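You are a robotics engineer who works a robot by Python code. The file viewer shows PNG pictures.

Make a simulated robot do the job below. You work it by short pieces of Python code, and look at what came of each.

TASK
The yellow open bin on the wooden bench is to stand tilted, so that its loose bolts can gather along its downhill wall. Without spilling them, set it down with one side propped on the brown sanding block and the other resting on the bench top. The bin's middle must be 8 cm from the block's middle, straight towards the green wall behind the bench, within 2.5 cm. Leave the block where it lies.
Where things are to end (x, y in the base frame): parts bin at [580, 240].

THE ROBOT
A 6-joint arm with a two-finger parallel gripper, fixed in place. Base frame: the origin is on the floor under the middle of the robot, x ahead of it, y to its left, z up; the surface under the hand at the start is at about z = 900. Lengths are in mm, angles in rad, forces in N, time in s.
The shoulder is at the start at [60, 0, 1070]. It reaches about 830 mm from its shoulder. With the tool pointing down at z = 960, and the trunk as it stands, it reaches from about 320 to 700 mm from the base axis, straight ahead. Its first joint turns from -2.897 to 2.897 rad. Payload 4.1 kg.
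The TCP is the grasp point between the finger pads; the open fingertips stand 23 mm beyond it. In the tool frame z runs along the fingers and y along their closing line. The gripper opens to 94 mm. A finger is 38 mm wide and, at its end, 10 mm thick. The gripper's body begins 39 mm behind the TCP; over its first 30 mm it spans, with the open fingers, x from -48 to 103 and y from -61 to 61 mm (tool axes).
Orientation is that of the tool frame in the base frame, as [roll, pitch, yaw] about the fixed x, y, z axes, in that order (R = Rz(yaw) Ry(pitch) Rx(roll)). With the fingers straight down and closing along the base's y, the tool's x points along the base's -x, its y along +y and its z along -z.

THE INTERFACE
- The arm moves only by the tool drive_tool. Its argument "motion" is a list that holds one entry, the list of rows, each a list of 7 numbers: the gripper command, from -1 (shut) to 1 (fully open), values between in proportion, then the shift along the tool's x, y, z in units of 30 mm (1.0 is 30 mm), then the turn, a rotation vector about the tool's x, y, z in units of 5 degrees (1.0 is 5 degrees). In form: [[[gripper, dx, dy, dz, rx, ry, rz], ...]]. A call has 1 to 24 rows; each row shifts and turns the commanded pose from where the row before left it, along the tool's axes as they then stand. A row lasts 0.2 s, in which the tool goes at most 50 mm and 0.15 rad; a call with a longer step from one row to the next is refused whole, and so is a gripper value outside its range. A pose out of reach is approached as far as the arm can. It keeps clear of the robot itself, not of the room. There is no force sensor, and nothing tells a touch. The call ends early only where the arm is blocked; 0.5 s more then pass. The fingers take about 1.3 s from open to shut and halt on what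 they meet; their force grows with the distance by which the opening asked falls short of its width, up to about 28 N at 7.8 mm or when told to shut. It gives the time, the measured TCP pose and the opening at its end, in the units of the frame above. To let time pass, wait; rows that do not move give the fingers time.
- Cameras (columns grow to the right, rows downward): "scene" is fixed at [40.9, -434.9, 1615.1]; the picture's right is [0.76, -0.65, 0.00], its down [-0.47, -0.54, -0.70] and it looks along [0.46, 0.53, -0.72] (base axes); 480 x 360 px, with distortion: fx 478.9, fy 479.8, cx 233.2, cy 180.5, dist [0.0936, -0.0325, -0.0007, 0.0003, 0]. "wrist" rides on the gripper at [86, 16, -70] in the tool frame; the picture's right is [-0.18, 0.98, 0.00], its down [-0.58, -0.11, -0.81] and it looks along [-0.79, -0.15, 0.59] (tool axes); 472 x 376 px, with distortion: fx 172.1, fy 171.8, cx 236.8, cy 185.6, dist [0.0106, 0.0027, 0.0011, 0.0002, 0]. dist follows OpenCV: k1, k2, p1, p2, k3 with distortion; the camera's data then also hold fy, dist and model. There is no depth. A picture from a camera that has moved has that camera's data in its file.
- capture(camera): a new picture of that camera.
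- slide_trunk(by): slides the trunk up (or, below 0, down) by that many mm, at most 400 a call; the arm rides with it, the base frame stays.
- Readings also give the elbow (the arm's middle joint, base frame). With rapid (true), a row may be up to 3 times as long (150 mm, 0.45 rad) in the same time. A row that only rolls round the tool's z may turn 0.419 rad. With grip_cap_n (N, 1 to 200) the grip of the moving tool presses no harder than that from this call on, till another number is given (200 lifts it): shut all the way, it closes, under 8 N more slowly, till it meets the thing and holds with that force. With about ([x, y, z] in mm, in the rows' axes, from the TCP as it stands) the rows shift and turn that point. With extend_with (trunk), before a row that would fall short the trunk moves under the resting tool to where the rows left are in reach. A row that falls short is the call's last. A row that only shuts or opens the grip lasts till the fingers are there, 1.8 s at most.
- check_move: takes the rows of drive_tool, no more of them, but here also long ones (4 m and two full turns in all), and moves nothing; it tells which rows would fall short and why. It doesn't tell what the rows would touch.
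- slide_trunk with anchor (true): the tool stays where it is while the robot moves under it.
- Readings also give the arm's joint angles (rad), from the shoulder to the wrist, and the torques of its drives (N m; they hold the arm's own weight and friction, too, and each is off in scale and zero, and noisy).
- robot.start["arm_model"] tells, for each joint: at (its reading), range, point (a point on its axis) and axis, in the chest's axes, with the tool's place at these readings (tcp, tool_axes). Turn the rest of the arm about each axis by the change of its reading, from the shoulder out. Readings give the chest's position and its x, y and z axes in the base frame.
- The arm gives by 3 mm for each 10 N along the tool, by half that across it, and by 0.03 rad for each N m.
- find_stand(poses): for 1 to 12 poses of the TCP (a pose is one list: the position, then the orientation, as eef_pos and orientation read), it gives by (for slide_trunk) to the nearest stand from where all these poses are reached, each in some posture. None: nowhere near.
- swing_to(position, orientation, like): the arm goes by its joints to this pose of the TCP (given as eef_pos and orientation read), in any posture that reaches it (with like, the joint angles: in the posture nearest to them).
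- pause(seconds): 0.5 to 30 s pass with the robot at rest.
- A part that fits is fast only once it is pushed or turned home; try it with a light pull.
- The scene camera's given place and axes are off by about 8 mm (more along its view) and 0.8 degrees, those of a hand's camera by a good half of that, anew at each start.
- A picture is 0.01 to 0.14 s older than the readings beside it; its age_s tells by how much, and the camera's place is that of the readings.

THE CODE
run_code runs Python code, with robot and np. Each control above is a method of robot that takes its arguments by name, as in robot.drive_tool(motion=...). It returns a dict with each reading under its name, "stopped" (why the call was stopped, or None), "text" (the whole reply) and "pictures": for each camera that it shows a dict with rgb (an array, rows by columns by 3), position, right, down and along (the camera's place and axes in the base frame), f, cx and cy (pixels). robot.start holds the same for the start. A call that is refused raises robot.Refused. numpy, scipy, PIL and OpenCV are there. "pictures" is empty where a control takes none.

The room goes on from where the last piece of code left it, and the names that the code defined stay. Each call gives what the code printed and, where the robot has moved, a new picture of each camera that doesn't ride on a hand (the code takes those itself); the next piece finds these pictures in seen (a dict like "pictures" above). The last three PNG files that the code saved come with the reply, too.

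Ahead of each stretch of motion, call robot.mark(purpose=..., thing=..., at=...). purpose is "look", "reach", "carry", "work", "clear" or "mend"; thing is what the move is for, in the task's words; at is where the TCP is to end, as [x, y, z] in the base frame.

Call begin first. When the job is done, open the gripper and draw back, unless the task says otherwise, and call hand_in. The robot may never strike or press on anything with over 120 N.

Request:
begin()

```text
The code runs in /workdir/runs/start0.
t: 0.0
eef_pos: [470.8, 20.8, 1214.8]
orientation: [3.141, -0.001, 3.141]
opening: 94.0
joint angles: [-0.051, 0.117, 0.0, 1.515, 0.0, 1.508, 0.051]
joint torques: [0.04, -12.87, 0.69, -7.94, -0.01, 0.07, 0.14]
elbow: [133.8, 3.4, 1376.3]
trunk travel left (down, up): [-500.0, 90.0]
chest position: [-0.9, -0.8, 1069.0]
chest axes: [[1.0, 0.0, 0.0], [0.0, 1.0, -0.0001], [0.0, 0.0001, 1.0]]
at 0 s; pictures: scene
```

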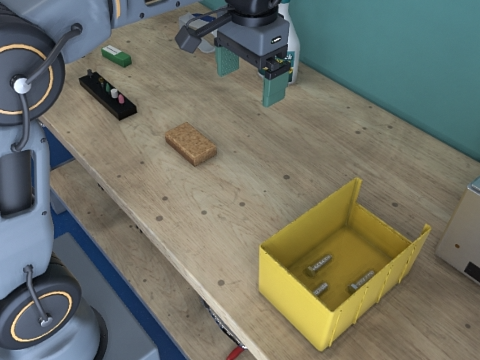

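```python
import cv2, pickle
from PIL import Image
print(robot.start.keys())
for k,v in robot.start.items():
    if k!='pictures': print(k, v)
s=robot.capture(camera='scene'); w=robot.capture(camera='wrist')
S=s['pictures']['scene']; W=w['pictures']['wrist']
for P in (S,W):
    print({k:v for k,v in P.items() if k!='rgb'})
def save(P,name,sc=3,crop=None):
    a=P['rgb'] if isinstance(P,dict) else P
    if crop: a=a[crop[1]:crop[3],crop[0]:crop[2]]
    Image.fromarray(cv2.resize(a,None,fx=sc,fy=sc,interpolation=cv2.INTER_CUBIC)).save(name)
save(S,'s.png'); save(W,'w.png')
```

```text
dict_keys(['stopped', 'text', 't', 'eef_pos', 'orientation', 'opening', 'joint angles', 'joint torques', 'elbow', 'trunk travel left (down, up)', 'chest position', 'chest axes', 'pictures', 'arm_model'])
stopped None
text t: 0.0
eef_pos: [470.8, 20.8, 1214.8]
orientation: [3.141, -0.001, 3.141]
opening: 94.0
joint angles: [-0.051, 0.117, 0.0, 1.515, 0.0, 1.508, 0.051]
joint torques: [0.04, -12.87, 0.69, -7.94, -0.01, 0.07, 0.14]
elbow: [133.8, 3.4, 1376.3]
trunk travel left (down, up): [-500.0, 90.0]
chest position: [-0.9, -0.8, 1069.0]
chest axes: [[1.0, 0.0, 0.0], [0.0, 1.0, -0.0001], [0.0, 0.0001, 1.0]]
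t 0.0
eef_pos [470.8, 20.8, 1214.8]
orientation [3.141, -0.001, 3.141]
opening 94.0
joint angles [-0.051, 0.117, 0.0, 1.515, 0.0, 1.508, 0.051]
joint torques [0.04, -12.87, 0.69, -7.94, -0.01, 0.07, 0.14]
elbow [133.8, 3.4, 1376.3]
trunk travel left (down, up) [-500.0, 90.0]
chest position [-0.9, -0.8, 1069.0]
chest axes [[1.0, 0.0, 0.0], [0.0, 1.0, -0.0001], [0.0, 0.0001, 1.0]]
arm_model {'at': [-0.05079, 0.11746, 0.0, 1.51529, 0.0, 1.50884, 0.05061], 'range': [[-2.86234, 2.86234], [-1.46608, 2.05949], [0.0, 0.0], [0.03491, 2.56563], [-2.86234, 2.86234], [-2.00713, 2.00713], [-3.00197, 3.00197]], 'point': [[60.0, -0.1, -160.8], [60.0, -0.1, 0.1], [71.0, 0.5, 93.1], [132.5, 3.6, 305.8], [242.2, 9.2, 335.3], [470.5, 20.8, 321.2], [470.5, 20.8, 251.2]], 'axis': [[0.0, 0.0001, -1.0], [-0.0508, 0.9987, 0.0001], [0.0, 0.0, 0.0], [-0.0508, 0.9987, 0.0001], [0.9968, 0.0507, -0.0619], [-0.0508, 0.9987, 0.0], [0.0, 0.0, -1.0]], 'slides': [False, False, False, False, False, False, False], 'tcp': [470.5, 20.8, 144.2], 'tool_axes': [[-1.0, -0.0002, 0.0], [-0.0002, 1.0, 0.0], [0.0, 0.0, -1.0]]}
{'position': array([  40.9, -434.9, 1615.1]), 'right': array([ 0.7581, -0.6521,  0.    ]), 'down': array([-0.4663, -0.5422, -0.699 ]), 'along': array([ 0.4558,  0.5299, -0.7151]), 'f': 478.9, 'cx': 233.2, 'cy': 180.5, 'fy': 479.8, 'dist': array([ 0.0936, -0.0325, -0.0007,  0.0003,  0.    ]), 'model': 'radial', 'age_s': 0.077}
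{'position': array([ 385. ,   38.5, 1282.5]), 'right': array([0.1832, 0.983 , 0.0016]), 'down': array([ 0.581 , -0.1096,  0.8065]), 'along': array([ 0.7931, -0.1469, -0.5912]), 'f': 172.1, 'cx': 236.8, 'cy': 185.6, 'fy': 171.8, 'dist': array([0.0106, 0.0027, 0.0011, 0.0002, 0.    ]), 'model': 'radial', 'age_s': 0.028}
at 0 s; pictures: s.png, w.png
```

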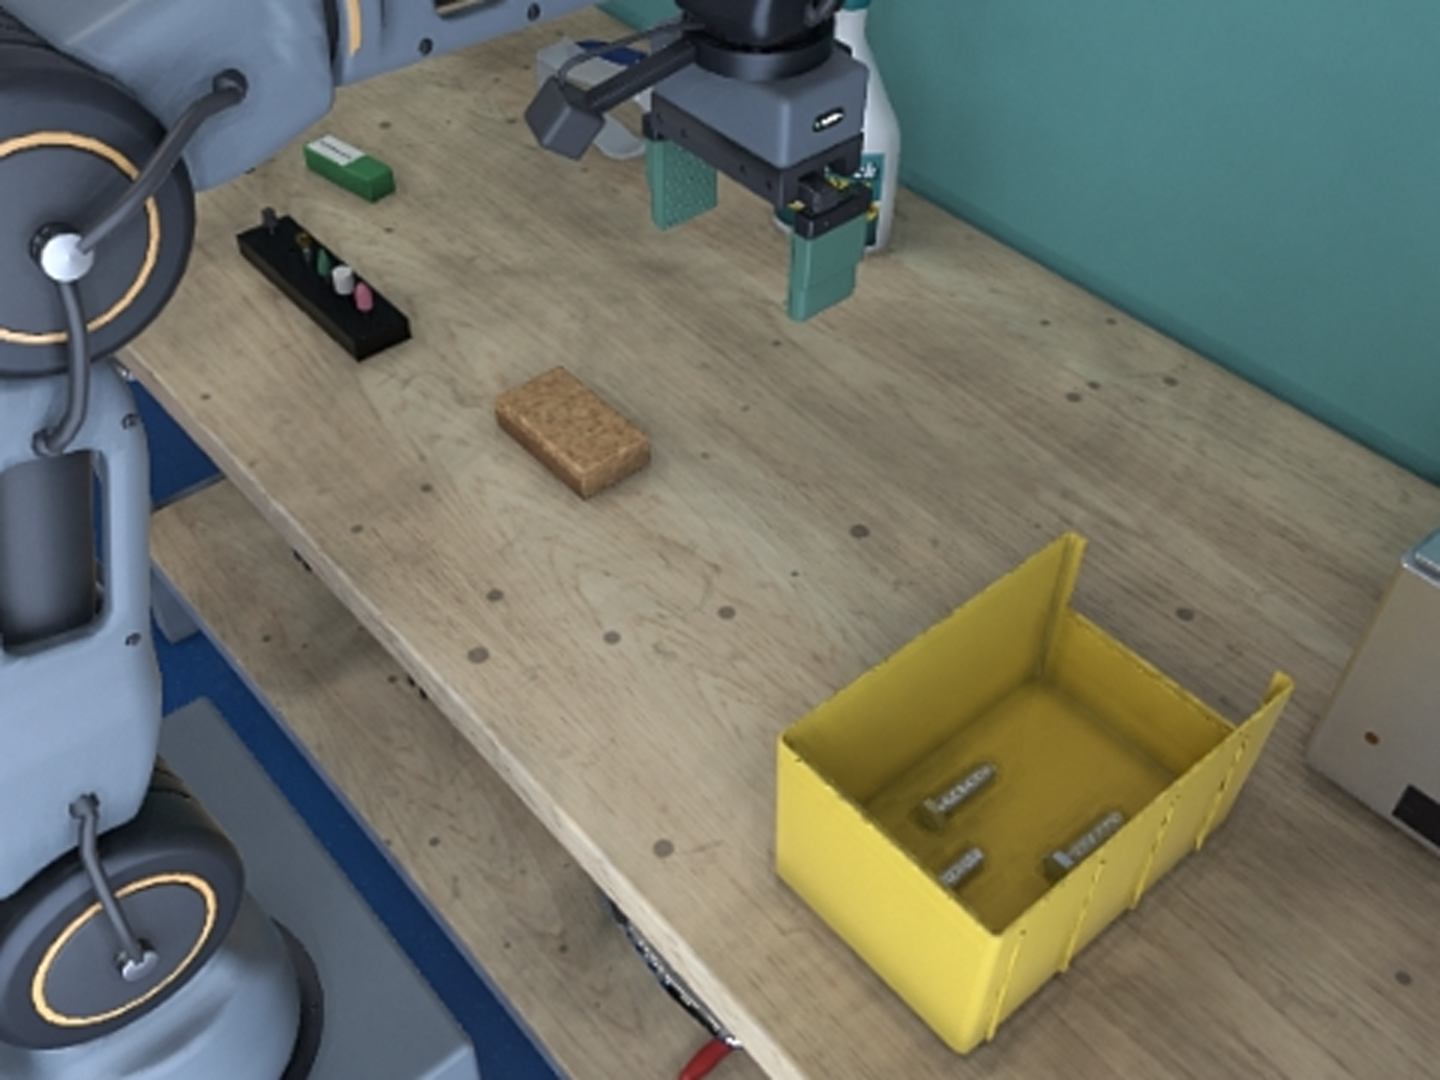

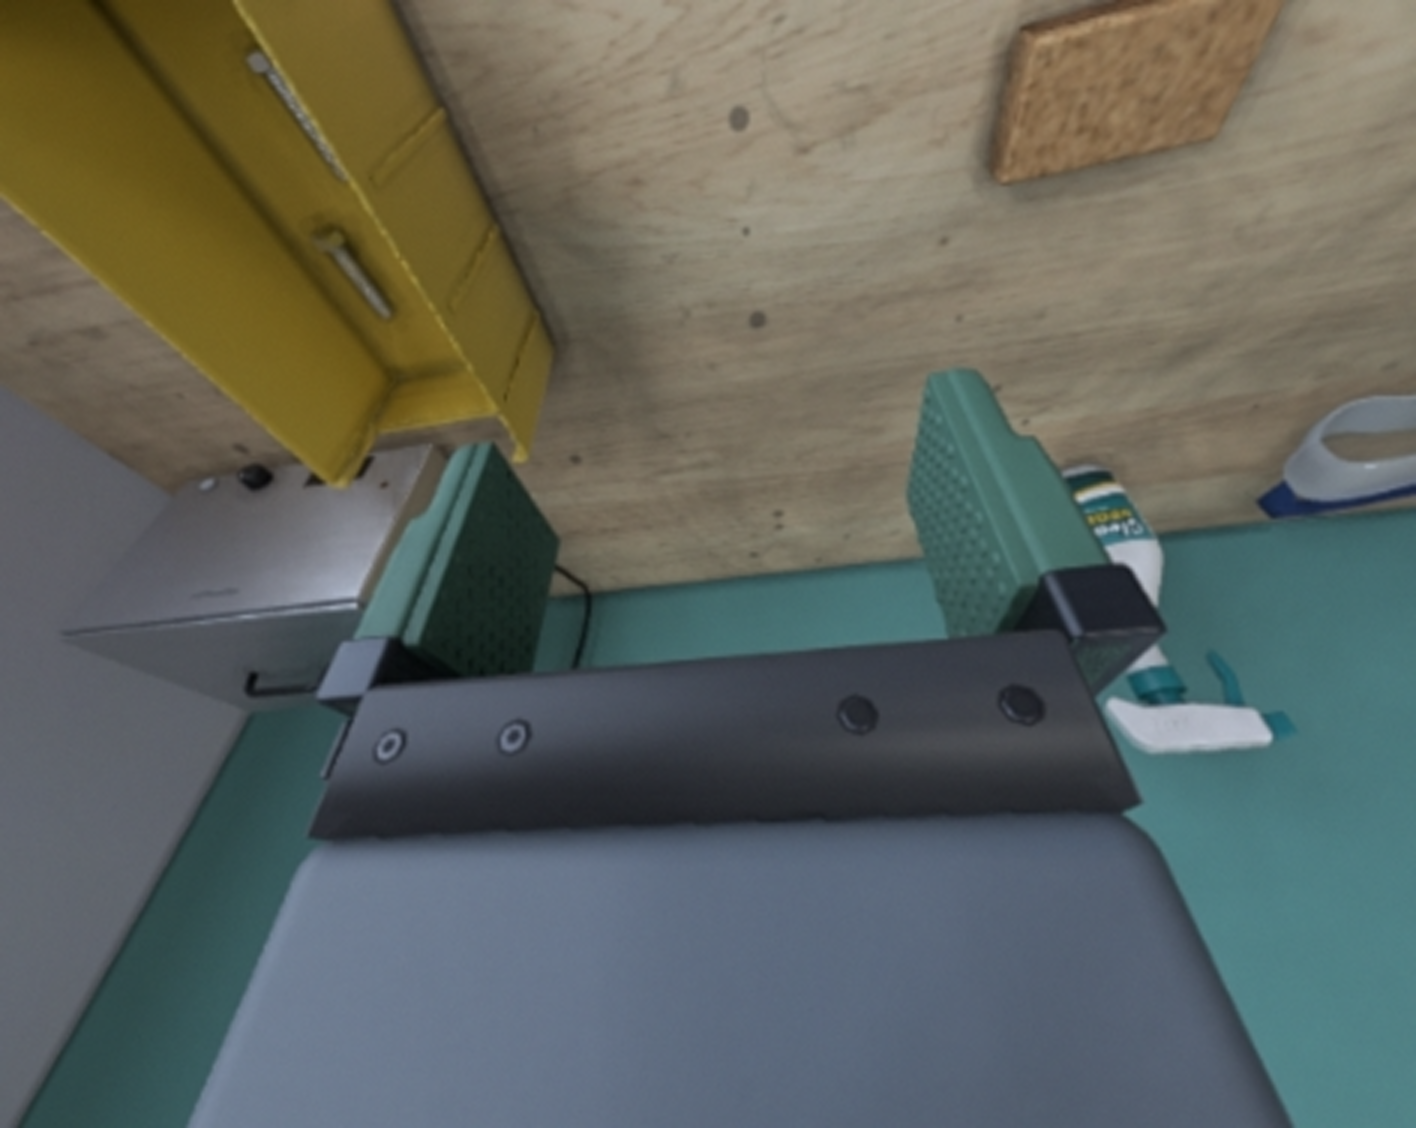

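```python
from scipy.spatial.transform import Rotation as Rot
from scipy.optimize import least_squares
np.set_printoptions(precision=2,suppress=True)
def Kof(P): return np.array([[P['f'],0,P['cx']],[0,P['fy'],P['cy']],[0,0,1.]])
def Rof(P): return np.array([P['right'],P['down'],P['along']])
def ray(P,uv):
    n=cv2.undistortPoints(np.array([[uv]],float),Kof(P),np.array(P['dist']))[0,0]
    d=Rof(P).T@np.array([n[0],n[1],1]); return d/np.linalg.norm(d)
def onz(P,uv,z):
    d=ray(P,uv); p=np.array(P['position']); return p+d*(z-p[2])/d[2]
def proj(P,X):
    X=np.atleast_2d(np.array(X,float)); c=(X-P['position'])@Rof(P).T
    return cv2.projectPoints(c,np.zeros(3),np.zeros(3),Kof(P),np.array(P['dist']))[0][:,0]
def tri(obs):
    A=np.zeros((3,3));b=np.zeros(3)
    for P,uv in obs:
        d=ray(P,uv);M=np.eye(3)-np.outer(d,d);A+=M;b+=M@P['position']
    X=np.linalg.solve(A,b)
    return X,[np.round(proj(P,X)[0]-uv,1) for P,uv in obs]
def u3(x,y,sc=3,o=(0,0)): return ((x+.5)/sc-.5+o[0],(y+.5)/sc-.5+o[1])
for n,a,b in [('knot1',(726,612),(738,118)),('knot2',(859,531),(757,320)),('dot',(794,573),(746,231)),('dot2',(705,456),(943,241)),('dot3',(745,408),(959,318)),('k3',(1185,614),(575,459)),('k4',(1074,397),(778,514)),('ear',(1075,535),(521,460)),('ear2',(1284,676),(341,486)),('blk',(649,440),(1000,180)),('blk2',(560,368),(1217,138)),('blk3',(585,470),(1025,32))]:
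    print(n,tri([(S,u3(*a)),(W,u3(*b))]), onz(S,u3(*a),900),onz(W,u3(*b),900))
save(S,'s1.png',6,(245,165,445,360)); save(S,'s2.png',12,(150,110,230,175)); save(W,'w1.png',6,(0,0,220,180))
```

```text
knot1 (array([476.26,  39.18, 891.86]), [array([ 1.9, -0.6]), array([ 0.7, -2.9])]) [467.46  35.12 900.  ] [477.93  37.35 900.  ]
knot2 (array([598.81,  35.77, 893.28]), [array([ 1.8, -1.3]), array([ 0.3, -2.1])]) [588.16  31.15 900.  ] [600.1   34.63 900.  ]
dot (array([535.85,  35.82, 892.44]), [array([ 1.8, -0.9]), array([ 0.5, -2.4])]) [526.04  31.48 900.  ] [537.12  34.33 900.  ]
dot2 (array([570.63, 170.47, 887.2 ]), [array([ 1.6, -0.6]), array([ 0.9, -2.1])]) [557.35 160.53 900.  ] [568.28 165.   900.  ]
dot3 (array([629.64, 191.26, 889.23]), [array([ 1.5, -0.9]), array([ 0.6, -1.9])]) [616.1  181.74 900.  ] [627.38 186.51 900.  ]
k3 (array([ 706.85, -159.49,  895.11]), [array([ 1.8, -2. ]), array([-0.2, -1.8])]) [ 695.2 -162.4  900. ] [ 709.65 -159.07  900.  ]
k4 (array([826.77,  31.83, 896.05]), [array([ 1.1, -2. ]), array([-0.3, -1.5])]) [814.95  26.36 900.  ] [830.02  32.24 900.  ]
ear (array([ 593.89, -129.97, 1021.58]), [array([ 2. , -2.3]), array([-0.4, -2.6])]) [698.7  -69.24 900.  ] [ 701.06 -212.21  900.  ]
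ear2 (array([ 594.5 , -266.75, 1020.67]), [array([ 2.2, -2.5]), array([-0.6, -2.4])]) [ 698.49 -233.49  900.  ] [ 700.76 -413.72  900.  ]
blk (array([531.59, 190.06, 911.45]), [array([ 1.1, -0.2]), array([ 1. , -1.6])]) [537.19 201.23 900.  ] [538.44 193.55 900.  ]
blk2 (array([542.61, 317.18, 894.46]), [array([0.6, 0.1]), array([ 1.1, -0.9])]) [537.81 312.6  900.  ] [541.37 312.07 900.  ]
blk3 (array([463.85, 178.11, 929.98]), [array([0.9, 0. ]), array([ 1.2, -1.7])]) [480.86 206.24 900.  ] [472.16 188.68 900.  ]
at 0 s; pictures: s1.png, s2.png, w1.png
```

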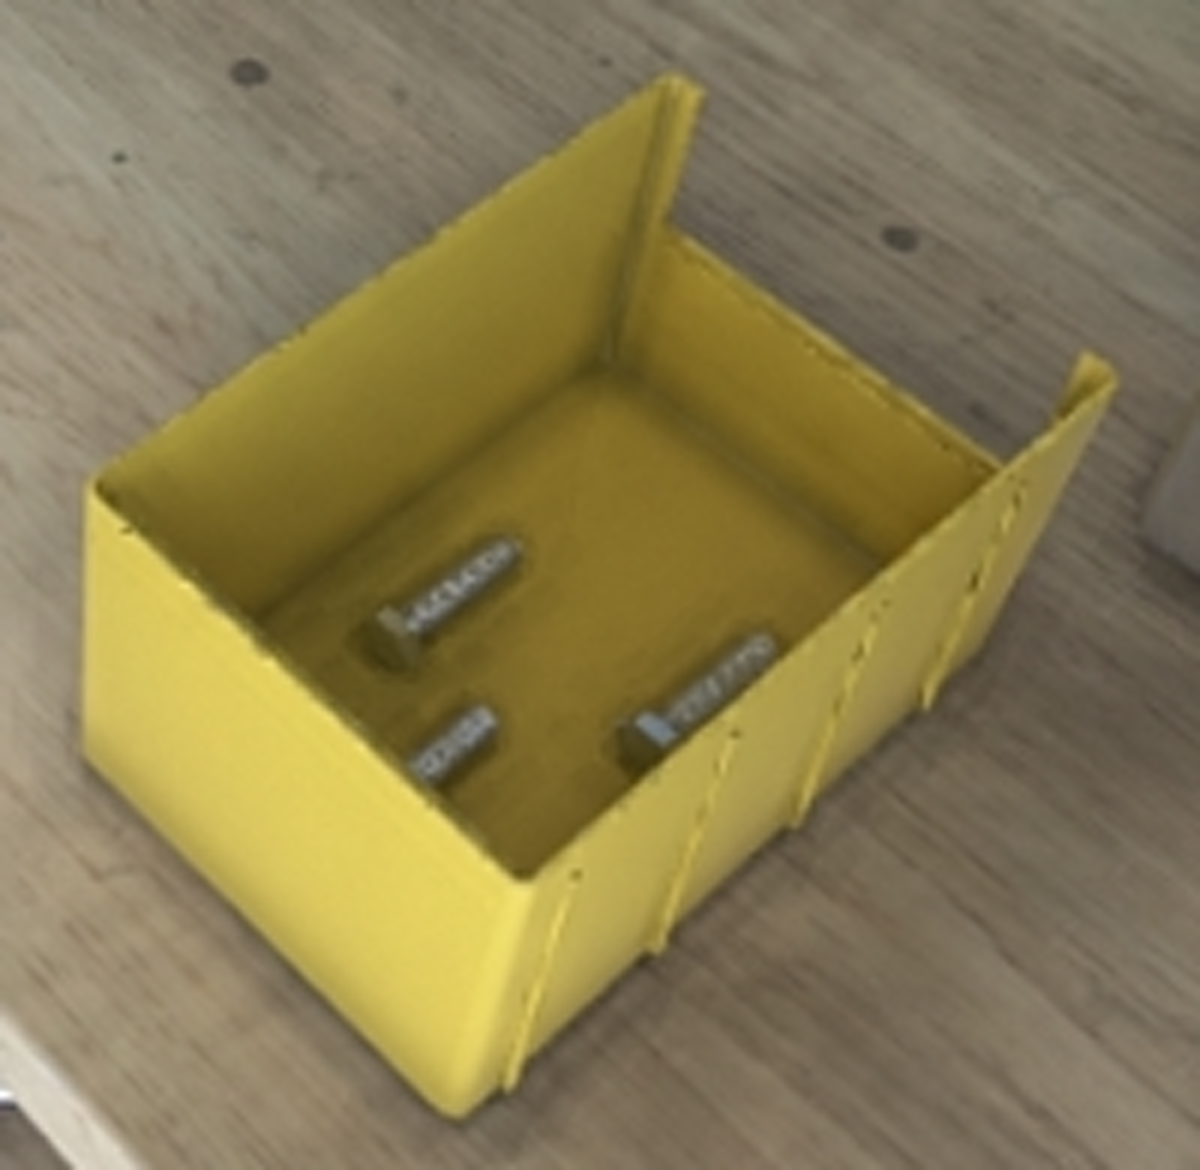

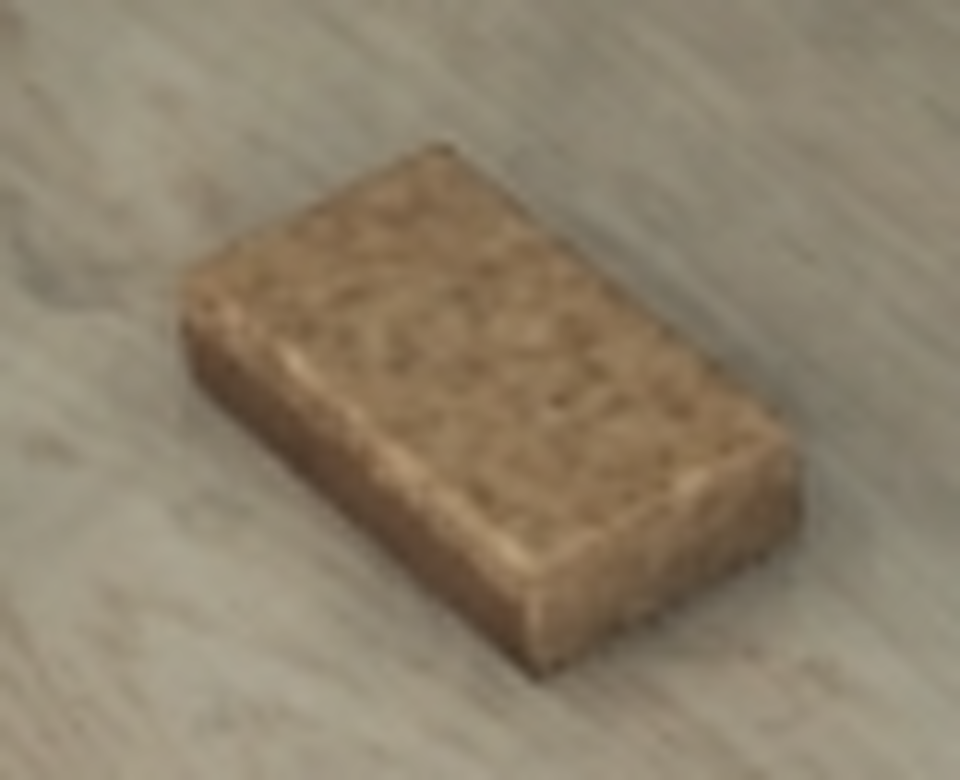

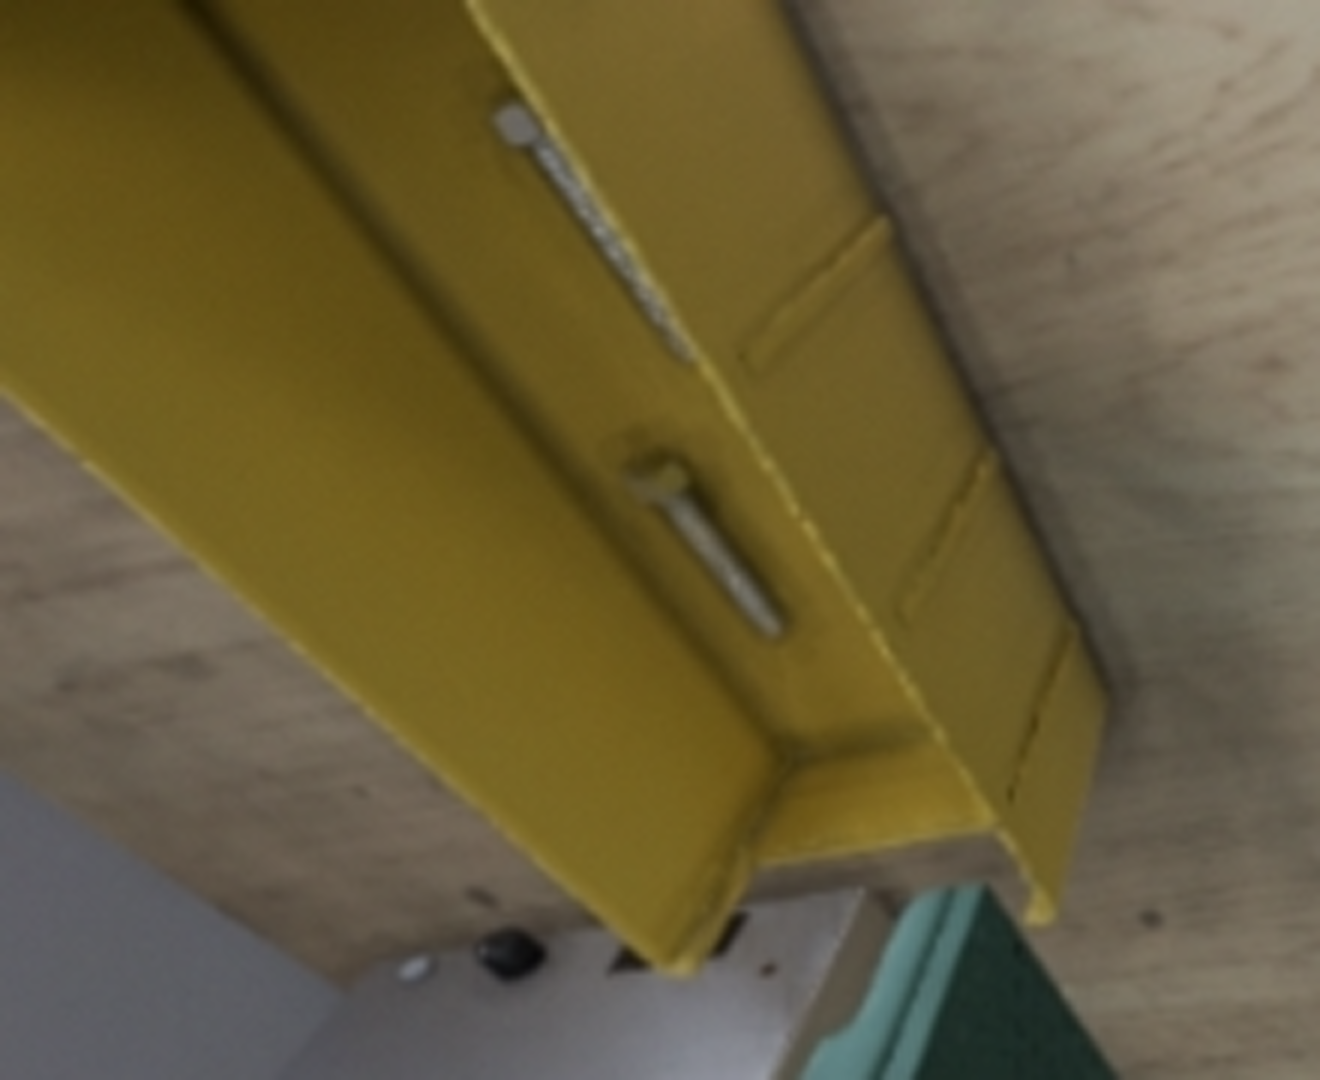

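```python
def pose(r): return np.array(r['eef_pos'],float), Rot.from_euler('xyz',r['orientation']).as_matrix()
p0,R0=pose(robot.start)
tips=np.array([[x,y,23] for y in (-57,-47,47,57) for x in (-19,19)],float)
def draw(P,pts,name,sc,crop,lines=()):
    a=P['rgb'][crop[1]:crop[3],crop[0]:crop[2]]
    a=cv2.resize(a,None,fx=sc,fy=sc,interpolation=cv2.INTER_CUBIC)
    f=lambda uv:tuple(int(round(v)) for v in (uv-np.array(crop[:2])+.5)*sc-.5)
    if len(pts):
        for uv in proj(P,pts): cv2.circle(a,f(uv),3,(255,0,0),-1)
    for A,B in lines:
        q=proj(P,np.linspace(A,B,12))
        for i in range(11): cv2.line(a,f(q[i]),f(q[i+1]),(255,0,0),1)
    Image.fromarray(a).save(name)
draw(S,tips@R0.T+p0,'s1.png',10,(200,30,310,120))
draw(W,tips@R0.T+p0,'w1.png',5,(100,100,400,290))
save(W,'w2.png',10,(320,0,440,75))
```

```text
at 0 s; pictures: s1.png, w1.png, w2.png
```

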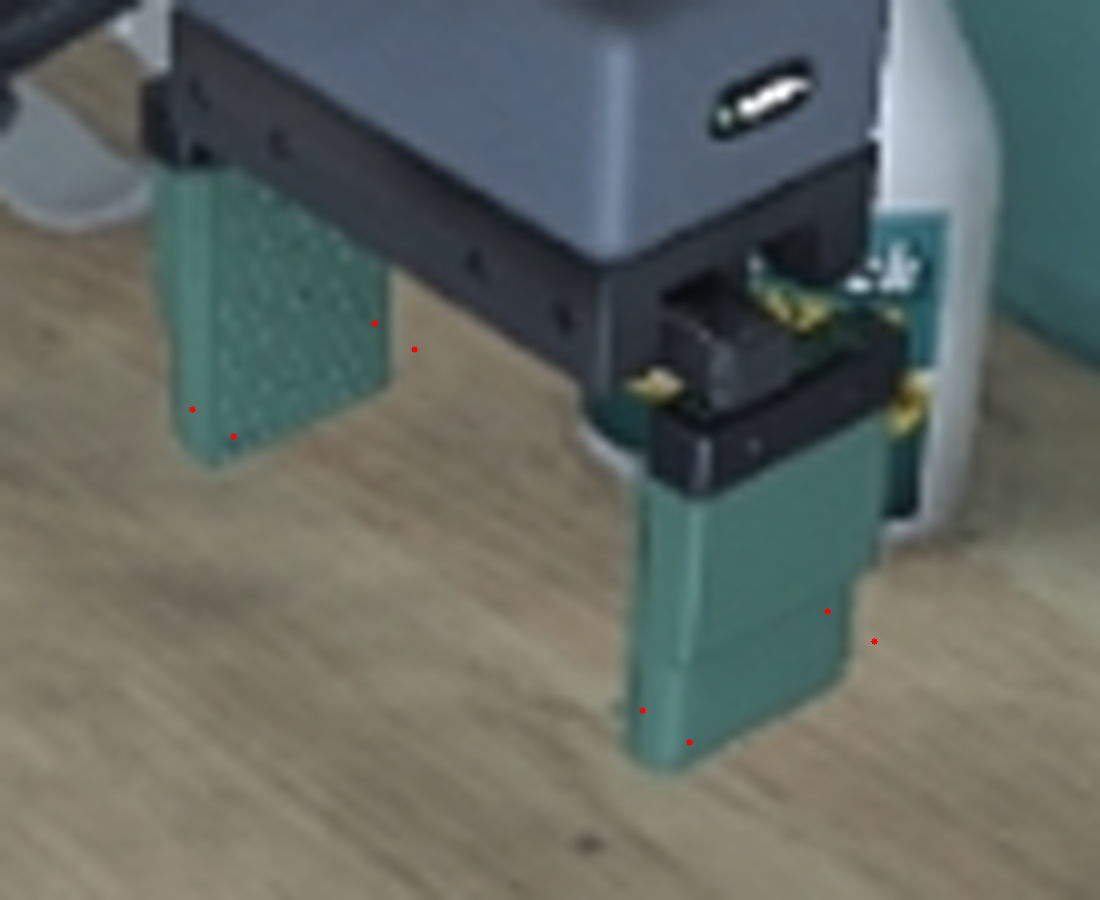

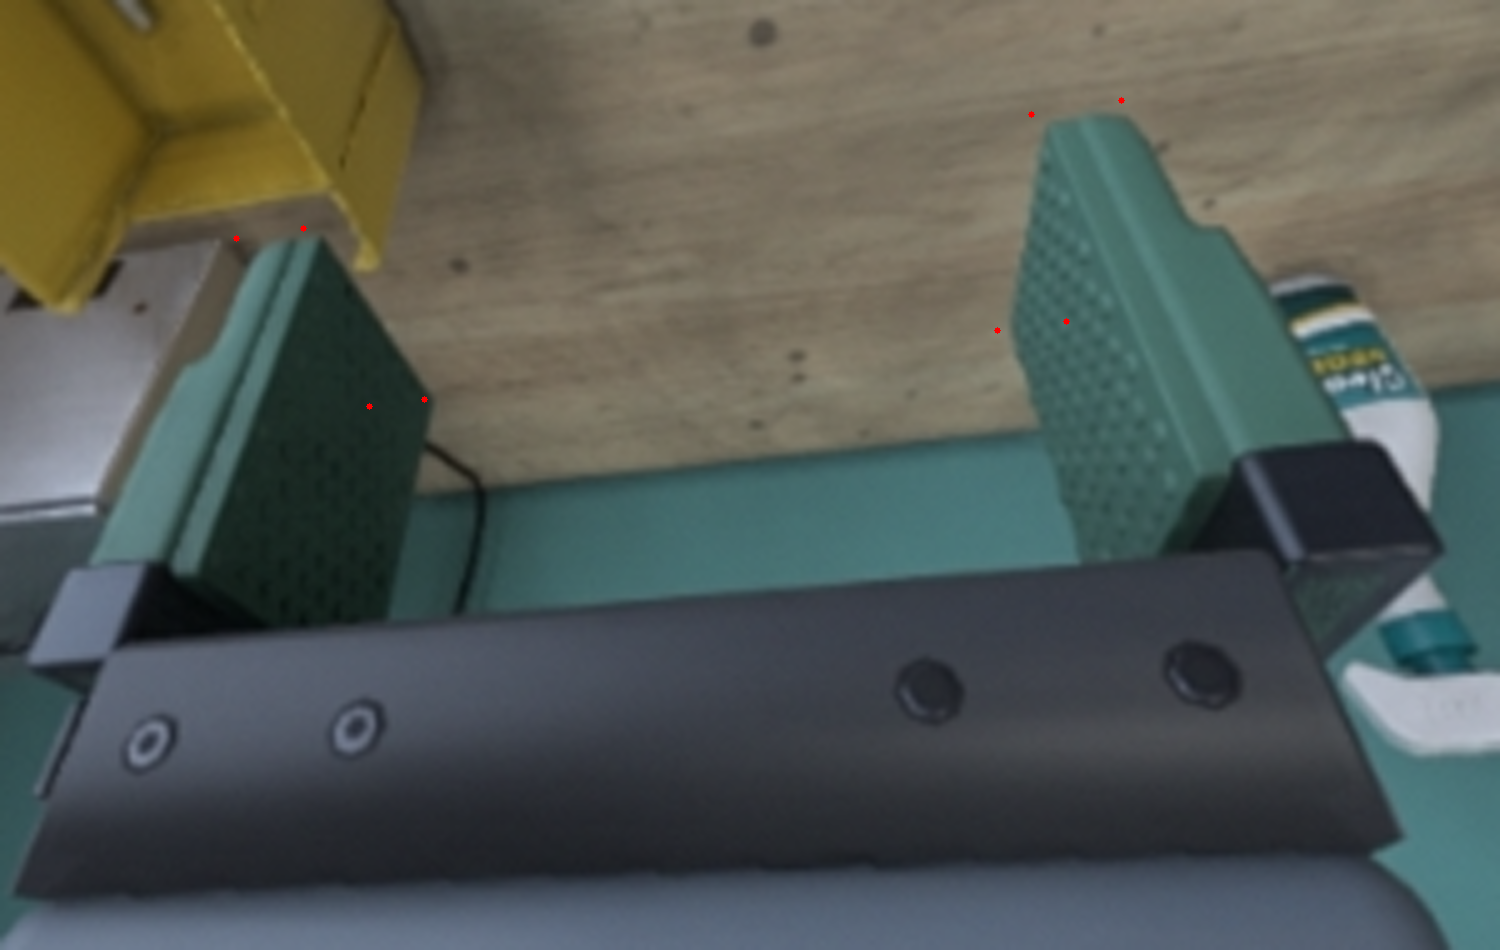

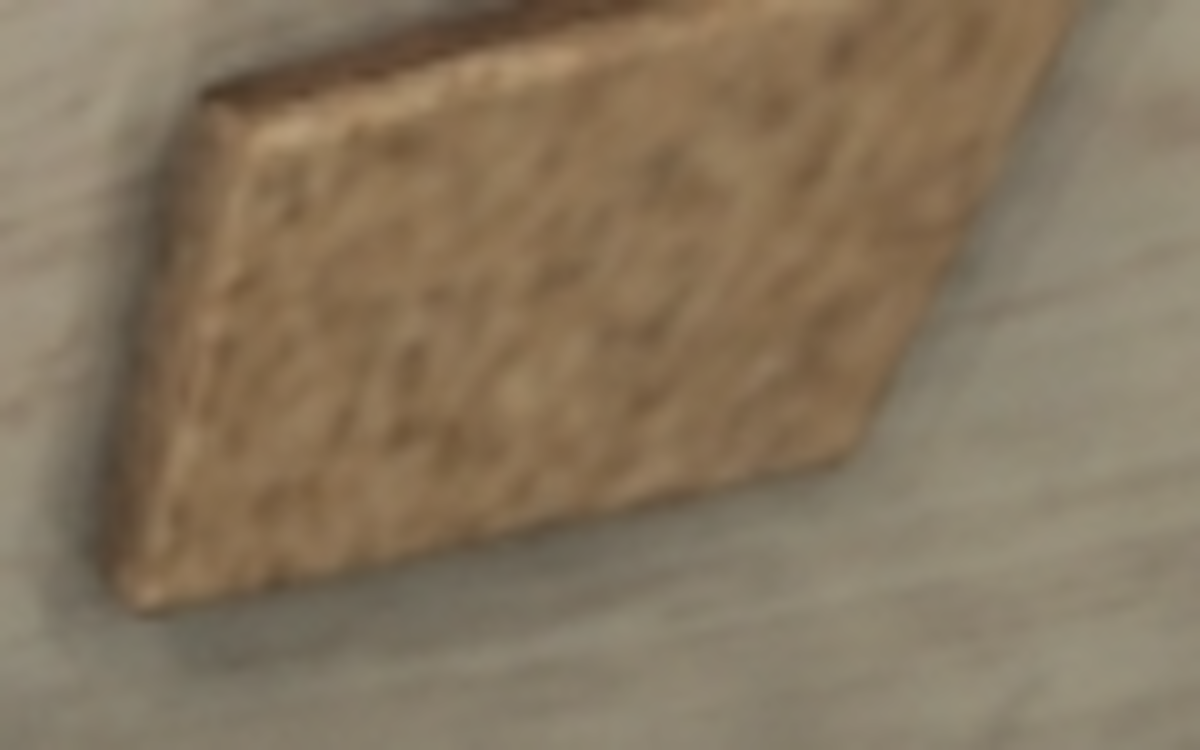

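```python
def centroid(P,uv,r=4):
    g=P['rgb'].astype(float).mean(2); x,y=int(round(uv[0])),int(round(uv[1]))
    a=g[y-r:y+r+1,x-r:x+r+1]; bg=np.median(np.r_[a[0],a[-1],a[:,0],a[:,-1]])
    w=np.clip(bg-a-0.3*(bg-a.min()),0,None); Y,X=np.mgrid[y-r:y+r+1,x-r:x+r+1]
    return np.array([(w*X).sum(),(w*Y).sum()])/w.sum()
kn=[((726,612),(738,118),5),((859,531),(757,320),5),((794,573),(746,231),3),((705,456),(943,241),3),((745,408),(959,318),3),((1185,614),(575,459),4),((1074,397),(778,514),2),((1093,385),(778,527),2),((776,343),(998,388),2)]
knots=[(centroid(S,u3(*a),max(r,3)),centroid(W,u3(*b),r)) for a,b,r in kn[:8]]
def adj(P,d):
    Q=dict(P); Rm=Rot.from_rotvec(d[3:6]).as_matrix()
    Q['position']=np.array(P['position'])+d[:3]
    for k in('right','down','along'): Q[k]=Rm@P[k]
    return Q
def adjW(P,d,Rt):  # d in tool axes
    return adj(P,np.r_[Rt@d[:3],Rt@d[3:6]])
sF=[((1,47),(213,468)),((-1,47),(391,384)),((1,-47),(626,747)),((1,-57),(672,776)),((-1,-57),(850,678))]
wF=[((1,47),(1047,122)),((-1,47),(1012,328)),((1,-47),(320,237)),((-1,-47),(433,403))]
# block corners: (sx,sy,top)
sB=[((-1,-1,1),(535,572)),((-1,-1,0),(538,685)),((1,-1,1),(803,440)),((1,-1,0),(806,532)),((1,1,1),(442,138)),((-1,1,1),(175,280)),((-1,1,0),(190,378))]
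wB=[((-1,-1,1),(245,130)),((-1,-1,0),(203,93)),((1,-1,1),(135,618)),((1,1,1),(852,462))]
sY=[((-1,1,1),(82,482)),((-1,1,0),(80,760)),((-1,-1,1),(527,893)),((-1,-1,0),(455,1127)),((1,1,1),(682,66)),((1,-1,1),(1124,372))]
wY=[((1,1,1),(1060,922)),((1,1,0),(1110,695)),((1,-1,1),(672,982))]
def boxpt(b,c,z0):
    cx,cy,th,L,Wd,H=b[:6]; tp=b[6] if len(b)>6 and c[2]==0 else 0
    v=np.array([c[0]*(L/2-tp),c[1]*(Wd/2-tp)]); return np.array([cx+np.cos(th)*v[0]-np.sin(th)*v[1],cy+np.sin(th)*v[0]+np.cos(th)*v[1],z0+H*c[2]])
def res(x):
    Sa=adj(S,x[:6]); Wa=adjW(W,x[6:12],R0); z0=x[12]; hw=x[13]; blk=x[14:20]; bn=x[20:27]; ks=x[27:].reshape(-1,2)
    r=[x[:3]/6,x[3:6]/0.009,x[6:9]/3,x[9:12]/0.006,[(z0-900)/3,(hw-18.5)/0.7]]
    for (a,y),uv in sF: r.append((proj(Sa,p0+R0@[a*hw,y,23])[0]-u3(*uv,10,(200,30)))/0.6)
    for (a,y),uv in wF: r.append((proj(Wa,p0+R0@[a*hw,y,23])[0]-u3(*uv,5,(100,100)))/0.8)
    for k,(a,b) in zip(ks,knots): r+= [(proj(Sa,[*k,z0])[0]-a)/0.3,(proj(Wa,[*k,z0])[0]-b)/0.3]
    for c,uv in sB: r.append((proj(Sa,boxpt(blk,c,z0))[0]-u3(*uv,12,(150,110)))/0.7)
    for c,uv in wB: r.append((proj(Wa,boxpt(blk,c,z0))[0]-u3(*uv,10,(320,0)))/0.9)
    for c,uv in sY: r.append((proj(Sa,boxpt(bn,c,z0))[0]-u3(*uv,6,(245,165)))/1.)
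    for c,uv in wY: r.append((proj(Wa,boxpt(bn,c,z0))[0]-u3(*uv,6,(0,0)))/1.)
    return np.concatenate(r)
x0=np.r_[np.zeros(12),900,18.5,500,240,0,65,100,25,490,-200,0,200,140,120,0,np.array([onz(S,a,900)[:2] for a,b in knots]).ravel()]
o=least_squares(res,x0,x_scale='jac'); X=o.x
np.set_printoptions(precision=3,suppress=True)
print(o.cost,len(o.fun)); print(X[:6],X[6:12],X[12:14],X[14:20],X[20:27],sep='\n'); print(np.round(o.fun,1))
print(np.sqrt(np.diag(np.linalg.inv(o.jac.T@o.jac)))[:27])
Sa=adj(S,X[:6]); Wa=adjW(W,X[6:12],R0)
def boxlines(b,z0):
    cs=[(-1,-1),(1,-1),(1,1),(-1,1)];L=[]
    for i in range(4):
        a,c=cs[i],cs[(i+1)%4]
        L+=[(boxpt(b,(*a,t),z0),boxpt(b,(*c,t),z0)) for t in(0,1)]+[(boxpt(b,(*a,0),z0),boxpt(b,(*a,1),z0))]
    return L
LL=boxlines(X[14:20],X[12])+boxlines(X[20:27],X[12])
draw(Sa,tips@R0.T+p0,'s1.png',4,(140,60,480,360),LL); draw(Wa,tips@R0.T+p0,'w1.png',3,(0,0,472,250),LL)
# wall foot
for uv in [(900,185),(1200,353),(1435,485)]: print(onz(Sa,u3(*uv),X[12]))
for uv in [(600,592),(900,560),(1200,530),(1410,510)]: print(onz(Wa,u3(*uv),X[12]))
```

```text
7.460908860619135 104
[ 2.605  3.592  1.402 -0.004 -0.007 -0.001]
[ 0.599 -1.815  0.464 -0.003  0.     0.003]
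[900.531  18.374]
[500.675 237.686  -0.004  61.336 108.868  24.558]
[ 480.103 -199.083   -0.001  233.396  146.608  125.796    3.519]
[ 0.4  0.6  0.2 -0.4 -0.8 -0.1  0.2 -0.6  0.2 -0.5  0.   0.5  0.2 -0.2
  0.2 -0.2 -0.1 -0.1 -0.4 -0.3 -0.3  0.2 -0.1  0.3 -0.2  0.  -0.3  0.4
 -0.   0.1  0.2 -0.3  0.7 -0.2  0.2 -0.4  0.1 -0.   0.  -0.1  0.5 -0.1
  0.3 -0.4  0.2 -0.2  0.  -0.2 -0.2 -0.2 -0.2  0.   0.   0.   0.1  0.
 -0.1  0.2  0.1  0.3  0.   0.4  0.3  0.2 -0.5  1.2 -0.1 -0.2 -0.3 -0.8
 -0.4  0.3 -0.2  0.6 -0.1 -0.5 -0.3 -0.2  0.7  0.1 -1.1  0.4  0.1  0.2
 -0.3  0.2  0.2  0.8  0.2 -0.5  0.1 -0.  -0.4 -0.2 -1.1 -0.   0.3 -0.4
 -0.3  0.2 -0.   1.  -0.6 -0.1]
[3.483 2.723 2.937 0.003 0.003 0.004 0.593 0.627 0.642 0.004 0.003 0.004
 2.044 0.286 1.549 2.122 0.009 1.011 1.462 1.402 1.441 1.387 0.006 2.077
 1.503 1.685 0.915]
[943.741 325.777 900.531]
[945.385   0.06  900.531]
[ 943.338 -198.772  900.531]
[ 943.983 -223.004  900.531]
[945.48  173.321 900.531]
[949.637 506.475 900.531]
[953.317 705.243 900.531]
at 0 s; pictures: s1.png, w1.png
```

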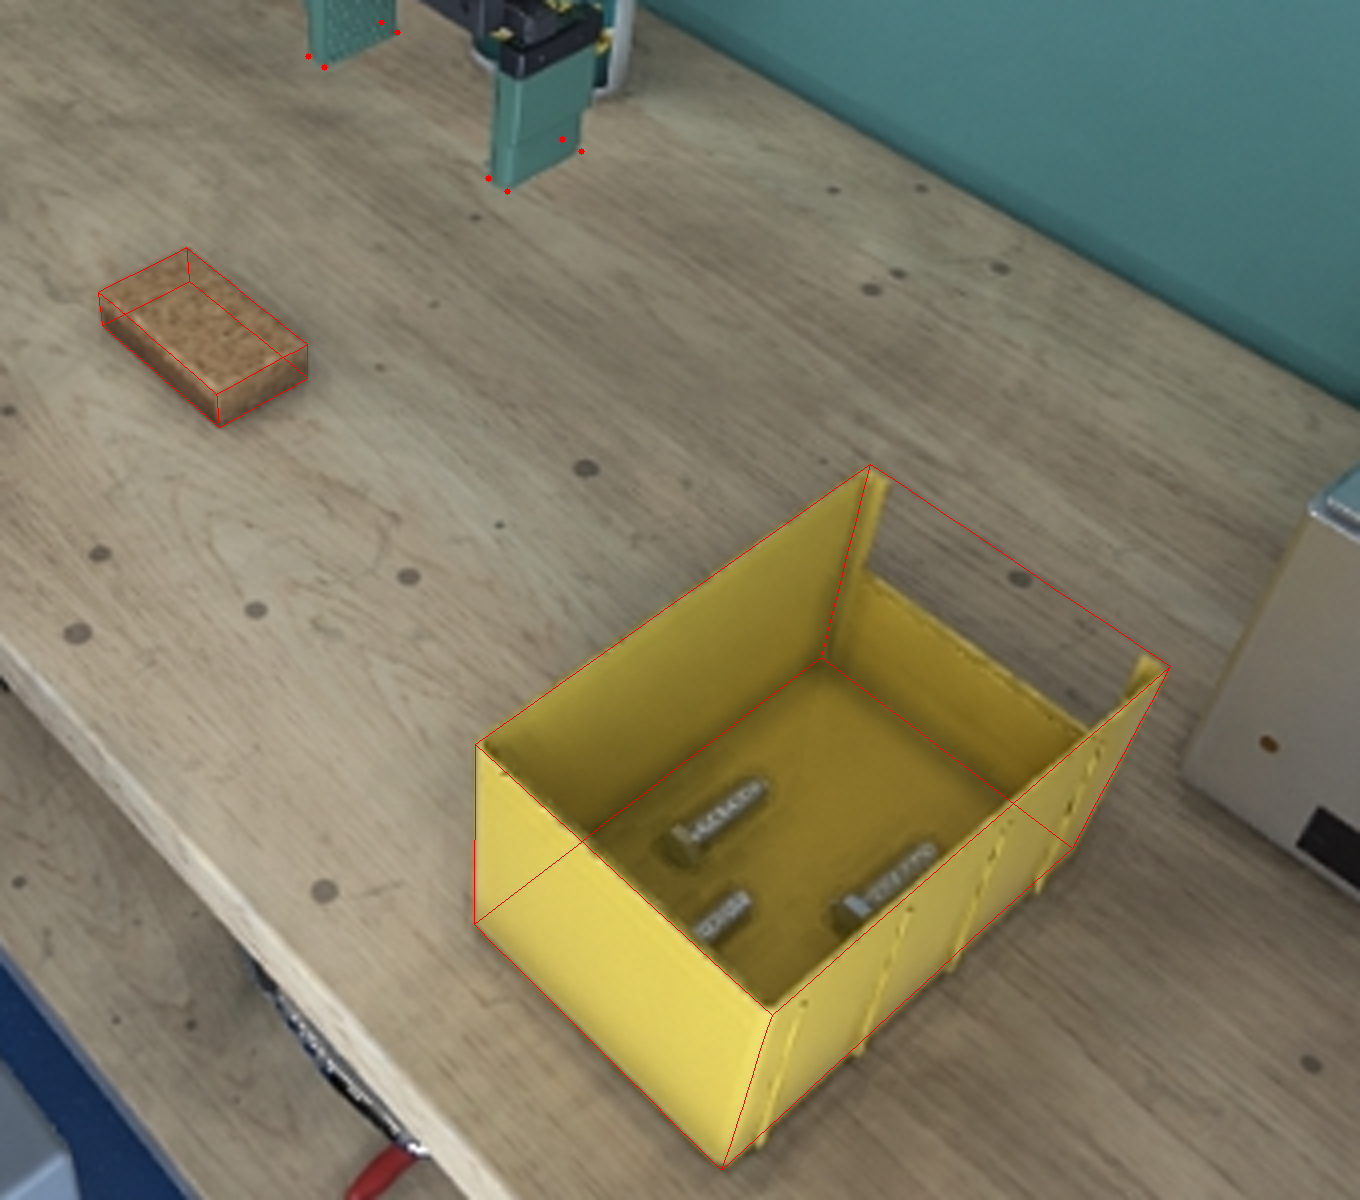

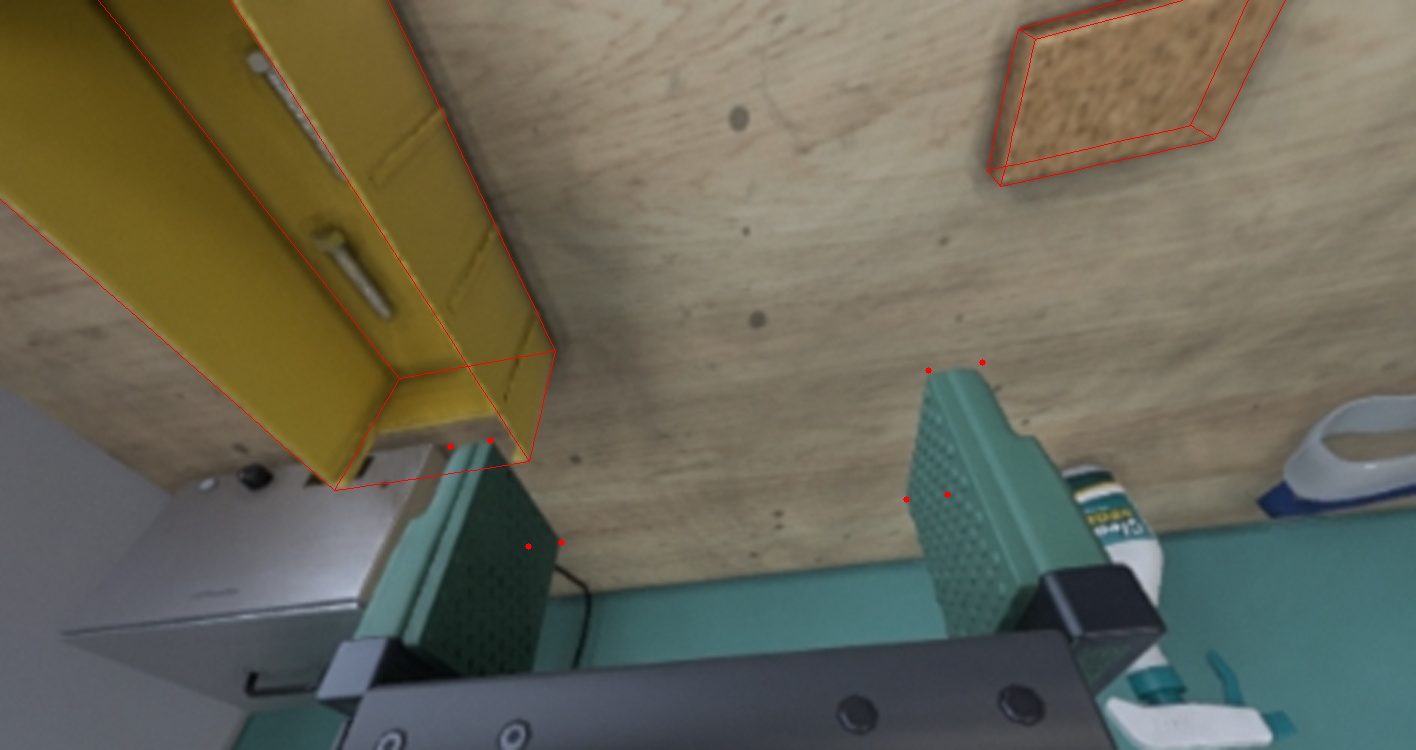

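```python
def ony(P,uv,y):
    d=ray(P,uv); p=np.array(P['position']); return p+d*(y-p[1])/d[1]
for uv in [(578,876),(735,735),(880,605),(1018,485),(510,1090),(657,950),(797,826),(930,706)]: print(ony(Sa,u3(*uv,6,(245,165)),-272))
for uv in [(750,362),(903,615),(1012,800),(885,220),(988,455),(1070,625)]: print(ony(Wa,u3(*uv,6),-127))
print('lip',ony(Sa,u3(670,225,6,(245,165)),-138))
for uv in [(390,640),(515,550),(490,718),(645,735),(770,645)]: print('bolt',onz(Sa,u3(*uv,6,(245,165)),910))
Rd=np.diag([-1.,1,-1])
def rows_from(p,R,path):
    rows=[]
    for q,Q,g in path:
        d=R.T@(np.array(q)-p)/30; rv=Rot.from_matrix(R.T@Q).as_rotvec()/np.radians(5)
        rows.append([float(g),*map(float,d),*map(float,rv)]); p,R=np.array(q,float),Q
    return rows
def bez(ctrl,n,ease=True):
    from math import comb
    c=np.array(ctrl,float);k=len(c)-1;t=np.linspace(0,1,400)
    B=sum(comb(k,i)*(t**i*(1-t)**(k-i))[:,None]*c[i] for i in range(k+1))
    sl=np.r_[0,np.cumsum(np.linalg.norm(np.diff(B,axis=0),axis=1))]; sl/=sl[-1]
    u=np.arange(1,n+1)/n
    if ease:
        v=np.minimum(1,np.minimum(t,1-t)/0.25+0.08); cs=np.cumsum(v); cs=(cs-cs[0])/(cs[-1]-cs[0]); u=np.interp(u,t,cs)
    return np.array([np.interp(u,sl,B[:,j]) for j in range(3)]).T,u
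def slerp(Ra,Rb,u): return Ra@Rot.from_rotvec(u*Rot.from_matrix(Ra.T@Rb).as_rotvec()).as_matrix()
Ry=lambda d:Rot.from_euler('y',d,degrees=True).as_matrix()
Rx=lambda d:Rot.from_euler('x',d,degrees=True).as_matrix()
Rz=lambda d:Rot.from_euler('z',d,degrees=True).as_matrix()
print(robot.check_move(motion=[rows_from(p0,R0,[([479,-128,1075],Rd,0),([479,-128,1000],Rd,0),([479,-128,1070],Rd,0),([590,311,1070],Ry(9)@Rd,0),([590,311,1015],Ry(9)@Rd,0),([600,311,1130],Ry(9)@Rd,0)])])['text'])
```

```text
[ 385.485 -272.    1007.998]
[ 443.176 -272.    1008.601]
[ 500.005 -272.    1009.763]
[ 558.523 -272.    1008.932]
[ 385.197 -272.     900.874]
[ 443.886 -272.     902.818]
[ 505.842 -272.     897.798]
[ 568.118 -272.     895.464]
[ 443.246 -127.    1006.064]
[ 501.224 -127.    1006.781]
[ 560.21  -127.    1008.772]
[ 442.284 -127.     903.151]
[ 499.932 -127.     909.559]
[ 557.278 -127.     909.31 ]
lip [ 596.954 -138.     967.644]
bolt [ 457.202 -162.742  910.   ]
bolt [ 508.821 -165.127  910.   ]
bolt [ 459.617 -198.568  910.   ]
bolt [ 488.722 -230.073  910.   ]
bolt [ 539.587 -233.994  910.   ]
would fall short: row 4, 6 (row 4: the arm is stretched; short by 12.0 mm and 0.0 rad; no clear posture reaches the last pose from here; it does with the tool turned by [0.367, -0.367, -0.052] rad about the base axes; with extend_with the robot looks for a place from which the rows are in reach)
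at 0 s; pictures: scene
```

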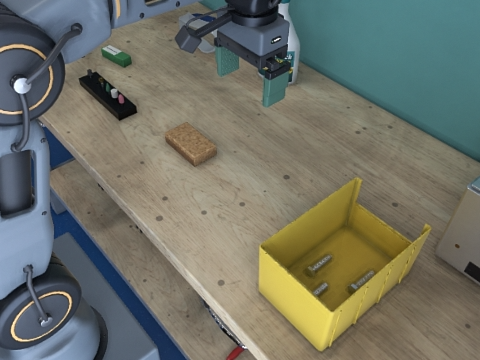

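```python
print(robot.check_move(motion=[rows_from(p0,R0,[([473,-270,1075],Rd,0),([473,-270,1000],Rd,0),([473,-270,1070],Rd,0),([585,169,1070],Ry(9)@Rd,0),([585,169,1015],Ry(9)@Rd,0),([595,169,1110],Ry(9)@Rd,0),([520,150,1180],Rd,0)])])['text'])
print(onz(Sa,u3(1310,762),900),onz(Sa,u3(1440,850),900))
```

```text
every row is in reach
[ 665.183 -279.212  900.   ] [ 667.203 -359.592  900.   ]
at 0 s; pictures: scene
```

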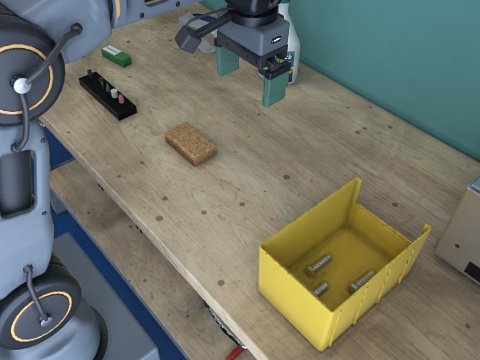

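```python
robot.mark(purpose='reach',thing='yellow parts bin',at=[473,-270,1000])
pts,u=bez([p0,[472,-150,1205],[473,-270,1180],[473,-270,1072]],11)
path=[(q,slerp(R0,Rd,t),1-1.1*min(1,t*1.3)) for q,t in zip(pts,u)]
rows=rows_from(p0,R0,path); print(np.array(rows))
r=robot.drive_tool(motion=[rows]); print(r['text'])
cp,cR=path[-1][0],path[-1][1]
def look():
    w=robot.capture(camera='wrist'); s=robot.capture(camera='scene')
    p,R=pose(w); return p,R,adj(s['pictures']['scene'],X[:6]),adjW(w['pictures']['wrist'],X[6:12],R)
p1,R1,S1,W1=look()
def tipsw(p,R,op): return np.array([[x,y,23] for y in (-op/2-10,-op/2,op/2,op/2+10) for x in (-19,19)],float)@R.T+p
draw(S1,tipsw(p1,R1,r['opening']),'s1.png',4,(200,60,480,360),LL); draw(W1,tipsw(p1,R1,r['opening']),'w1.png',3,(0,0,472,376),LL)
```

```text
[[ 0.956 -0.003 -0.367  0.022  0.    -0.    -0.   ]
 [ 0.852 -0.007 -0.866  0.059  0.    -0.001 -0.   ]
 [ 0.695 -0.01  -1.305  0.117  0.001 -0.001 -0.001]
 [ 0.53  -0.011 -1.366  0.174  0.001 -0.001 -0.001]
 [ 0.365 -0.011 -1.353  0.252  0.001 -0.001 -0.001]
 [ 0.2   -0.011 -1.324  0.374  0.001 -0.001 -0.001]
 [ 0.036 -0.01  -1.252  0.569  0.001 -0.001 -0.001]
 [-0.1   -0.009 -1.061  0.868  0.001 -0.001 -0.001]
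 [-0.1   -0.005 -0.629  1.131  0.001 -0.001 -0.001]
 [-0.1   -0.001 -0.159  0.838  0.    -0.001 -0.   ]
 [-0.1   -0.    -0.013  0.353  0.    -0.    -0.   ]]
t: 2.7
eef_pos: [473.7, -270.3, 1070.6]
orientation: [-3.14, 0.002, -3.139]
opening: 41.7
joint angles: [0.578, 0.442, 0.0, 1.501, -0.002, 1.196, -0.579]
joint torques: [0.34, -16.56, 0.89, -7.48, -0.1, 0.0, 0.15]
elbow: [200.7, -93.4, 1337.5]
joints allow a turn about the tool's z of: [3.491, -2.443]
trunk travel left (down, up): [-500.0, 90.0]
chest position: [-1.0, -0.9, 1069.0]
chest axes: [[1.0, 0.0, 0.0001], [0.0, 1.0, 0.0], [-0.0001, 0.0, 1.0]]
Traceback (most recent call last):
  File "code7", line 11, in <module>
    p1,R1,S1,W1=look()
                ~~~~^^
  File "code7", line 10, in look
    p,R=pose(w); return p,R,adj(s['pictures']['scene'],X[:6]),adjW(w['pictures']['wrist'],X[6:12],R)
        ~~~~^^^
  File "code3", line 2, in pose
    def pose(r): return np.array(r['eef_pos'],float), Rot.from_euler('xyz',r['orientation']).as_matrix()
                                 ~^^^^^^^^^^^
KeyError: 'eef_pos'
at 3 s; pictures: scene
```

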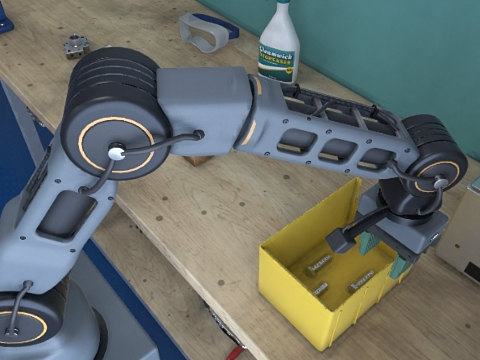

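```python
def look():
    w=robot.capture(camera='wrist'); s=robot.capture(camera='scene')
    p,R=pose(r); return p,R,adj(s['pictures']['scene'],X[:6]),adjW(w['pictures']['wrist'],X[6:12],R)
def tipsw(p,R,op): return np.array([[x,y,23] for y in (-op/2-10,-op/2,op/2,op/2+10) for x in (-19,19)],float)@R.T+p
p1,R1,S1,W1=look()
draw(S1,tipsw(p1,R1,r['opening']),'s1.png',5,(240,130,480,360),LL); draw(W1,tipsw(p1,R1,r['opening']),'w1.png',3,(0,0,472,376),LL); save(W1,'w2.png')
```

```text
at 3 s; pictures: s1.png, w1.png, w2.png
```

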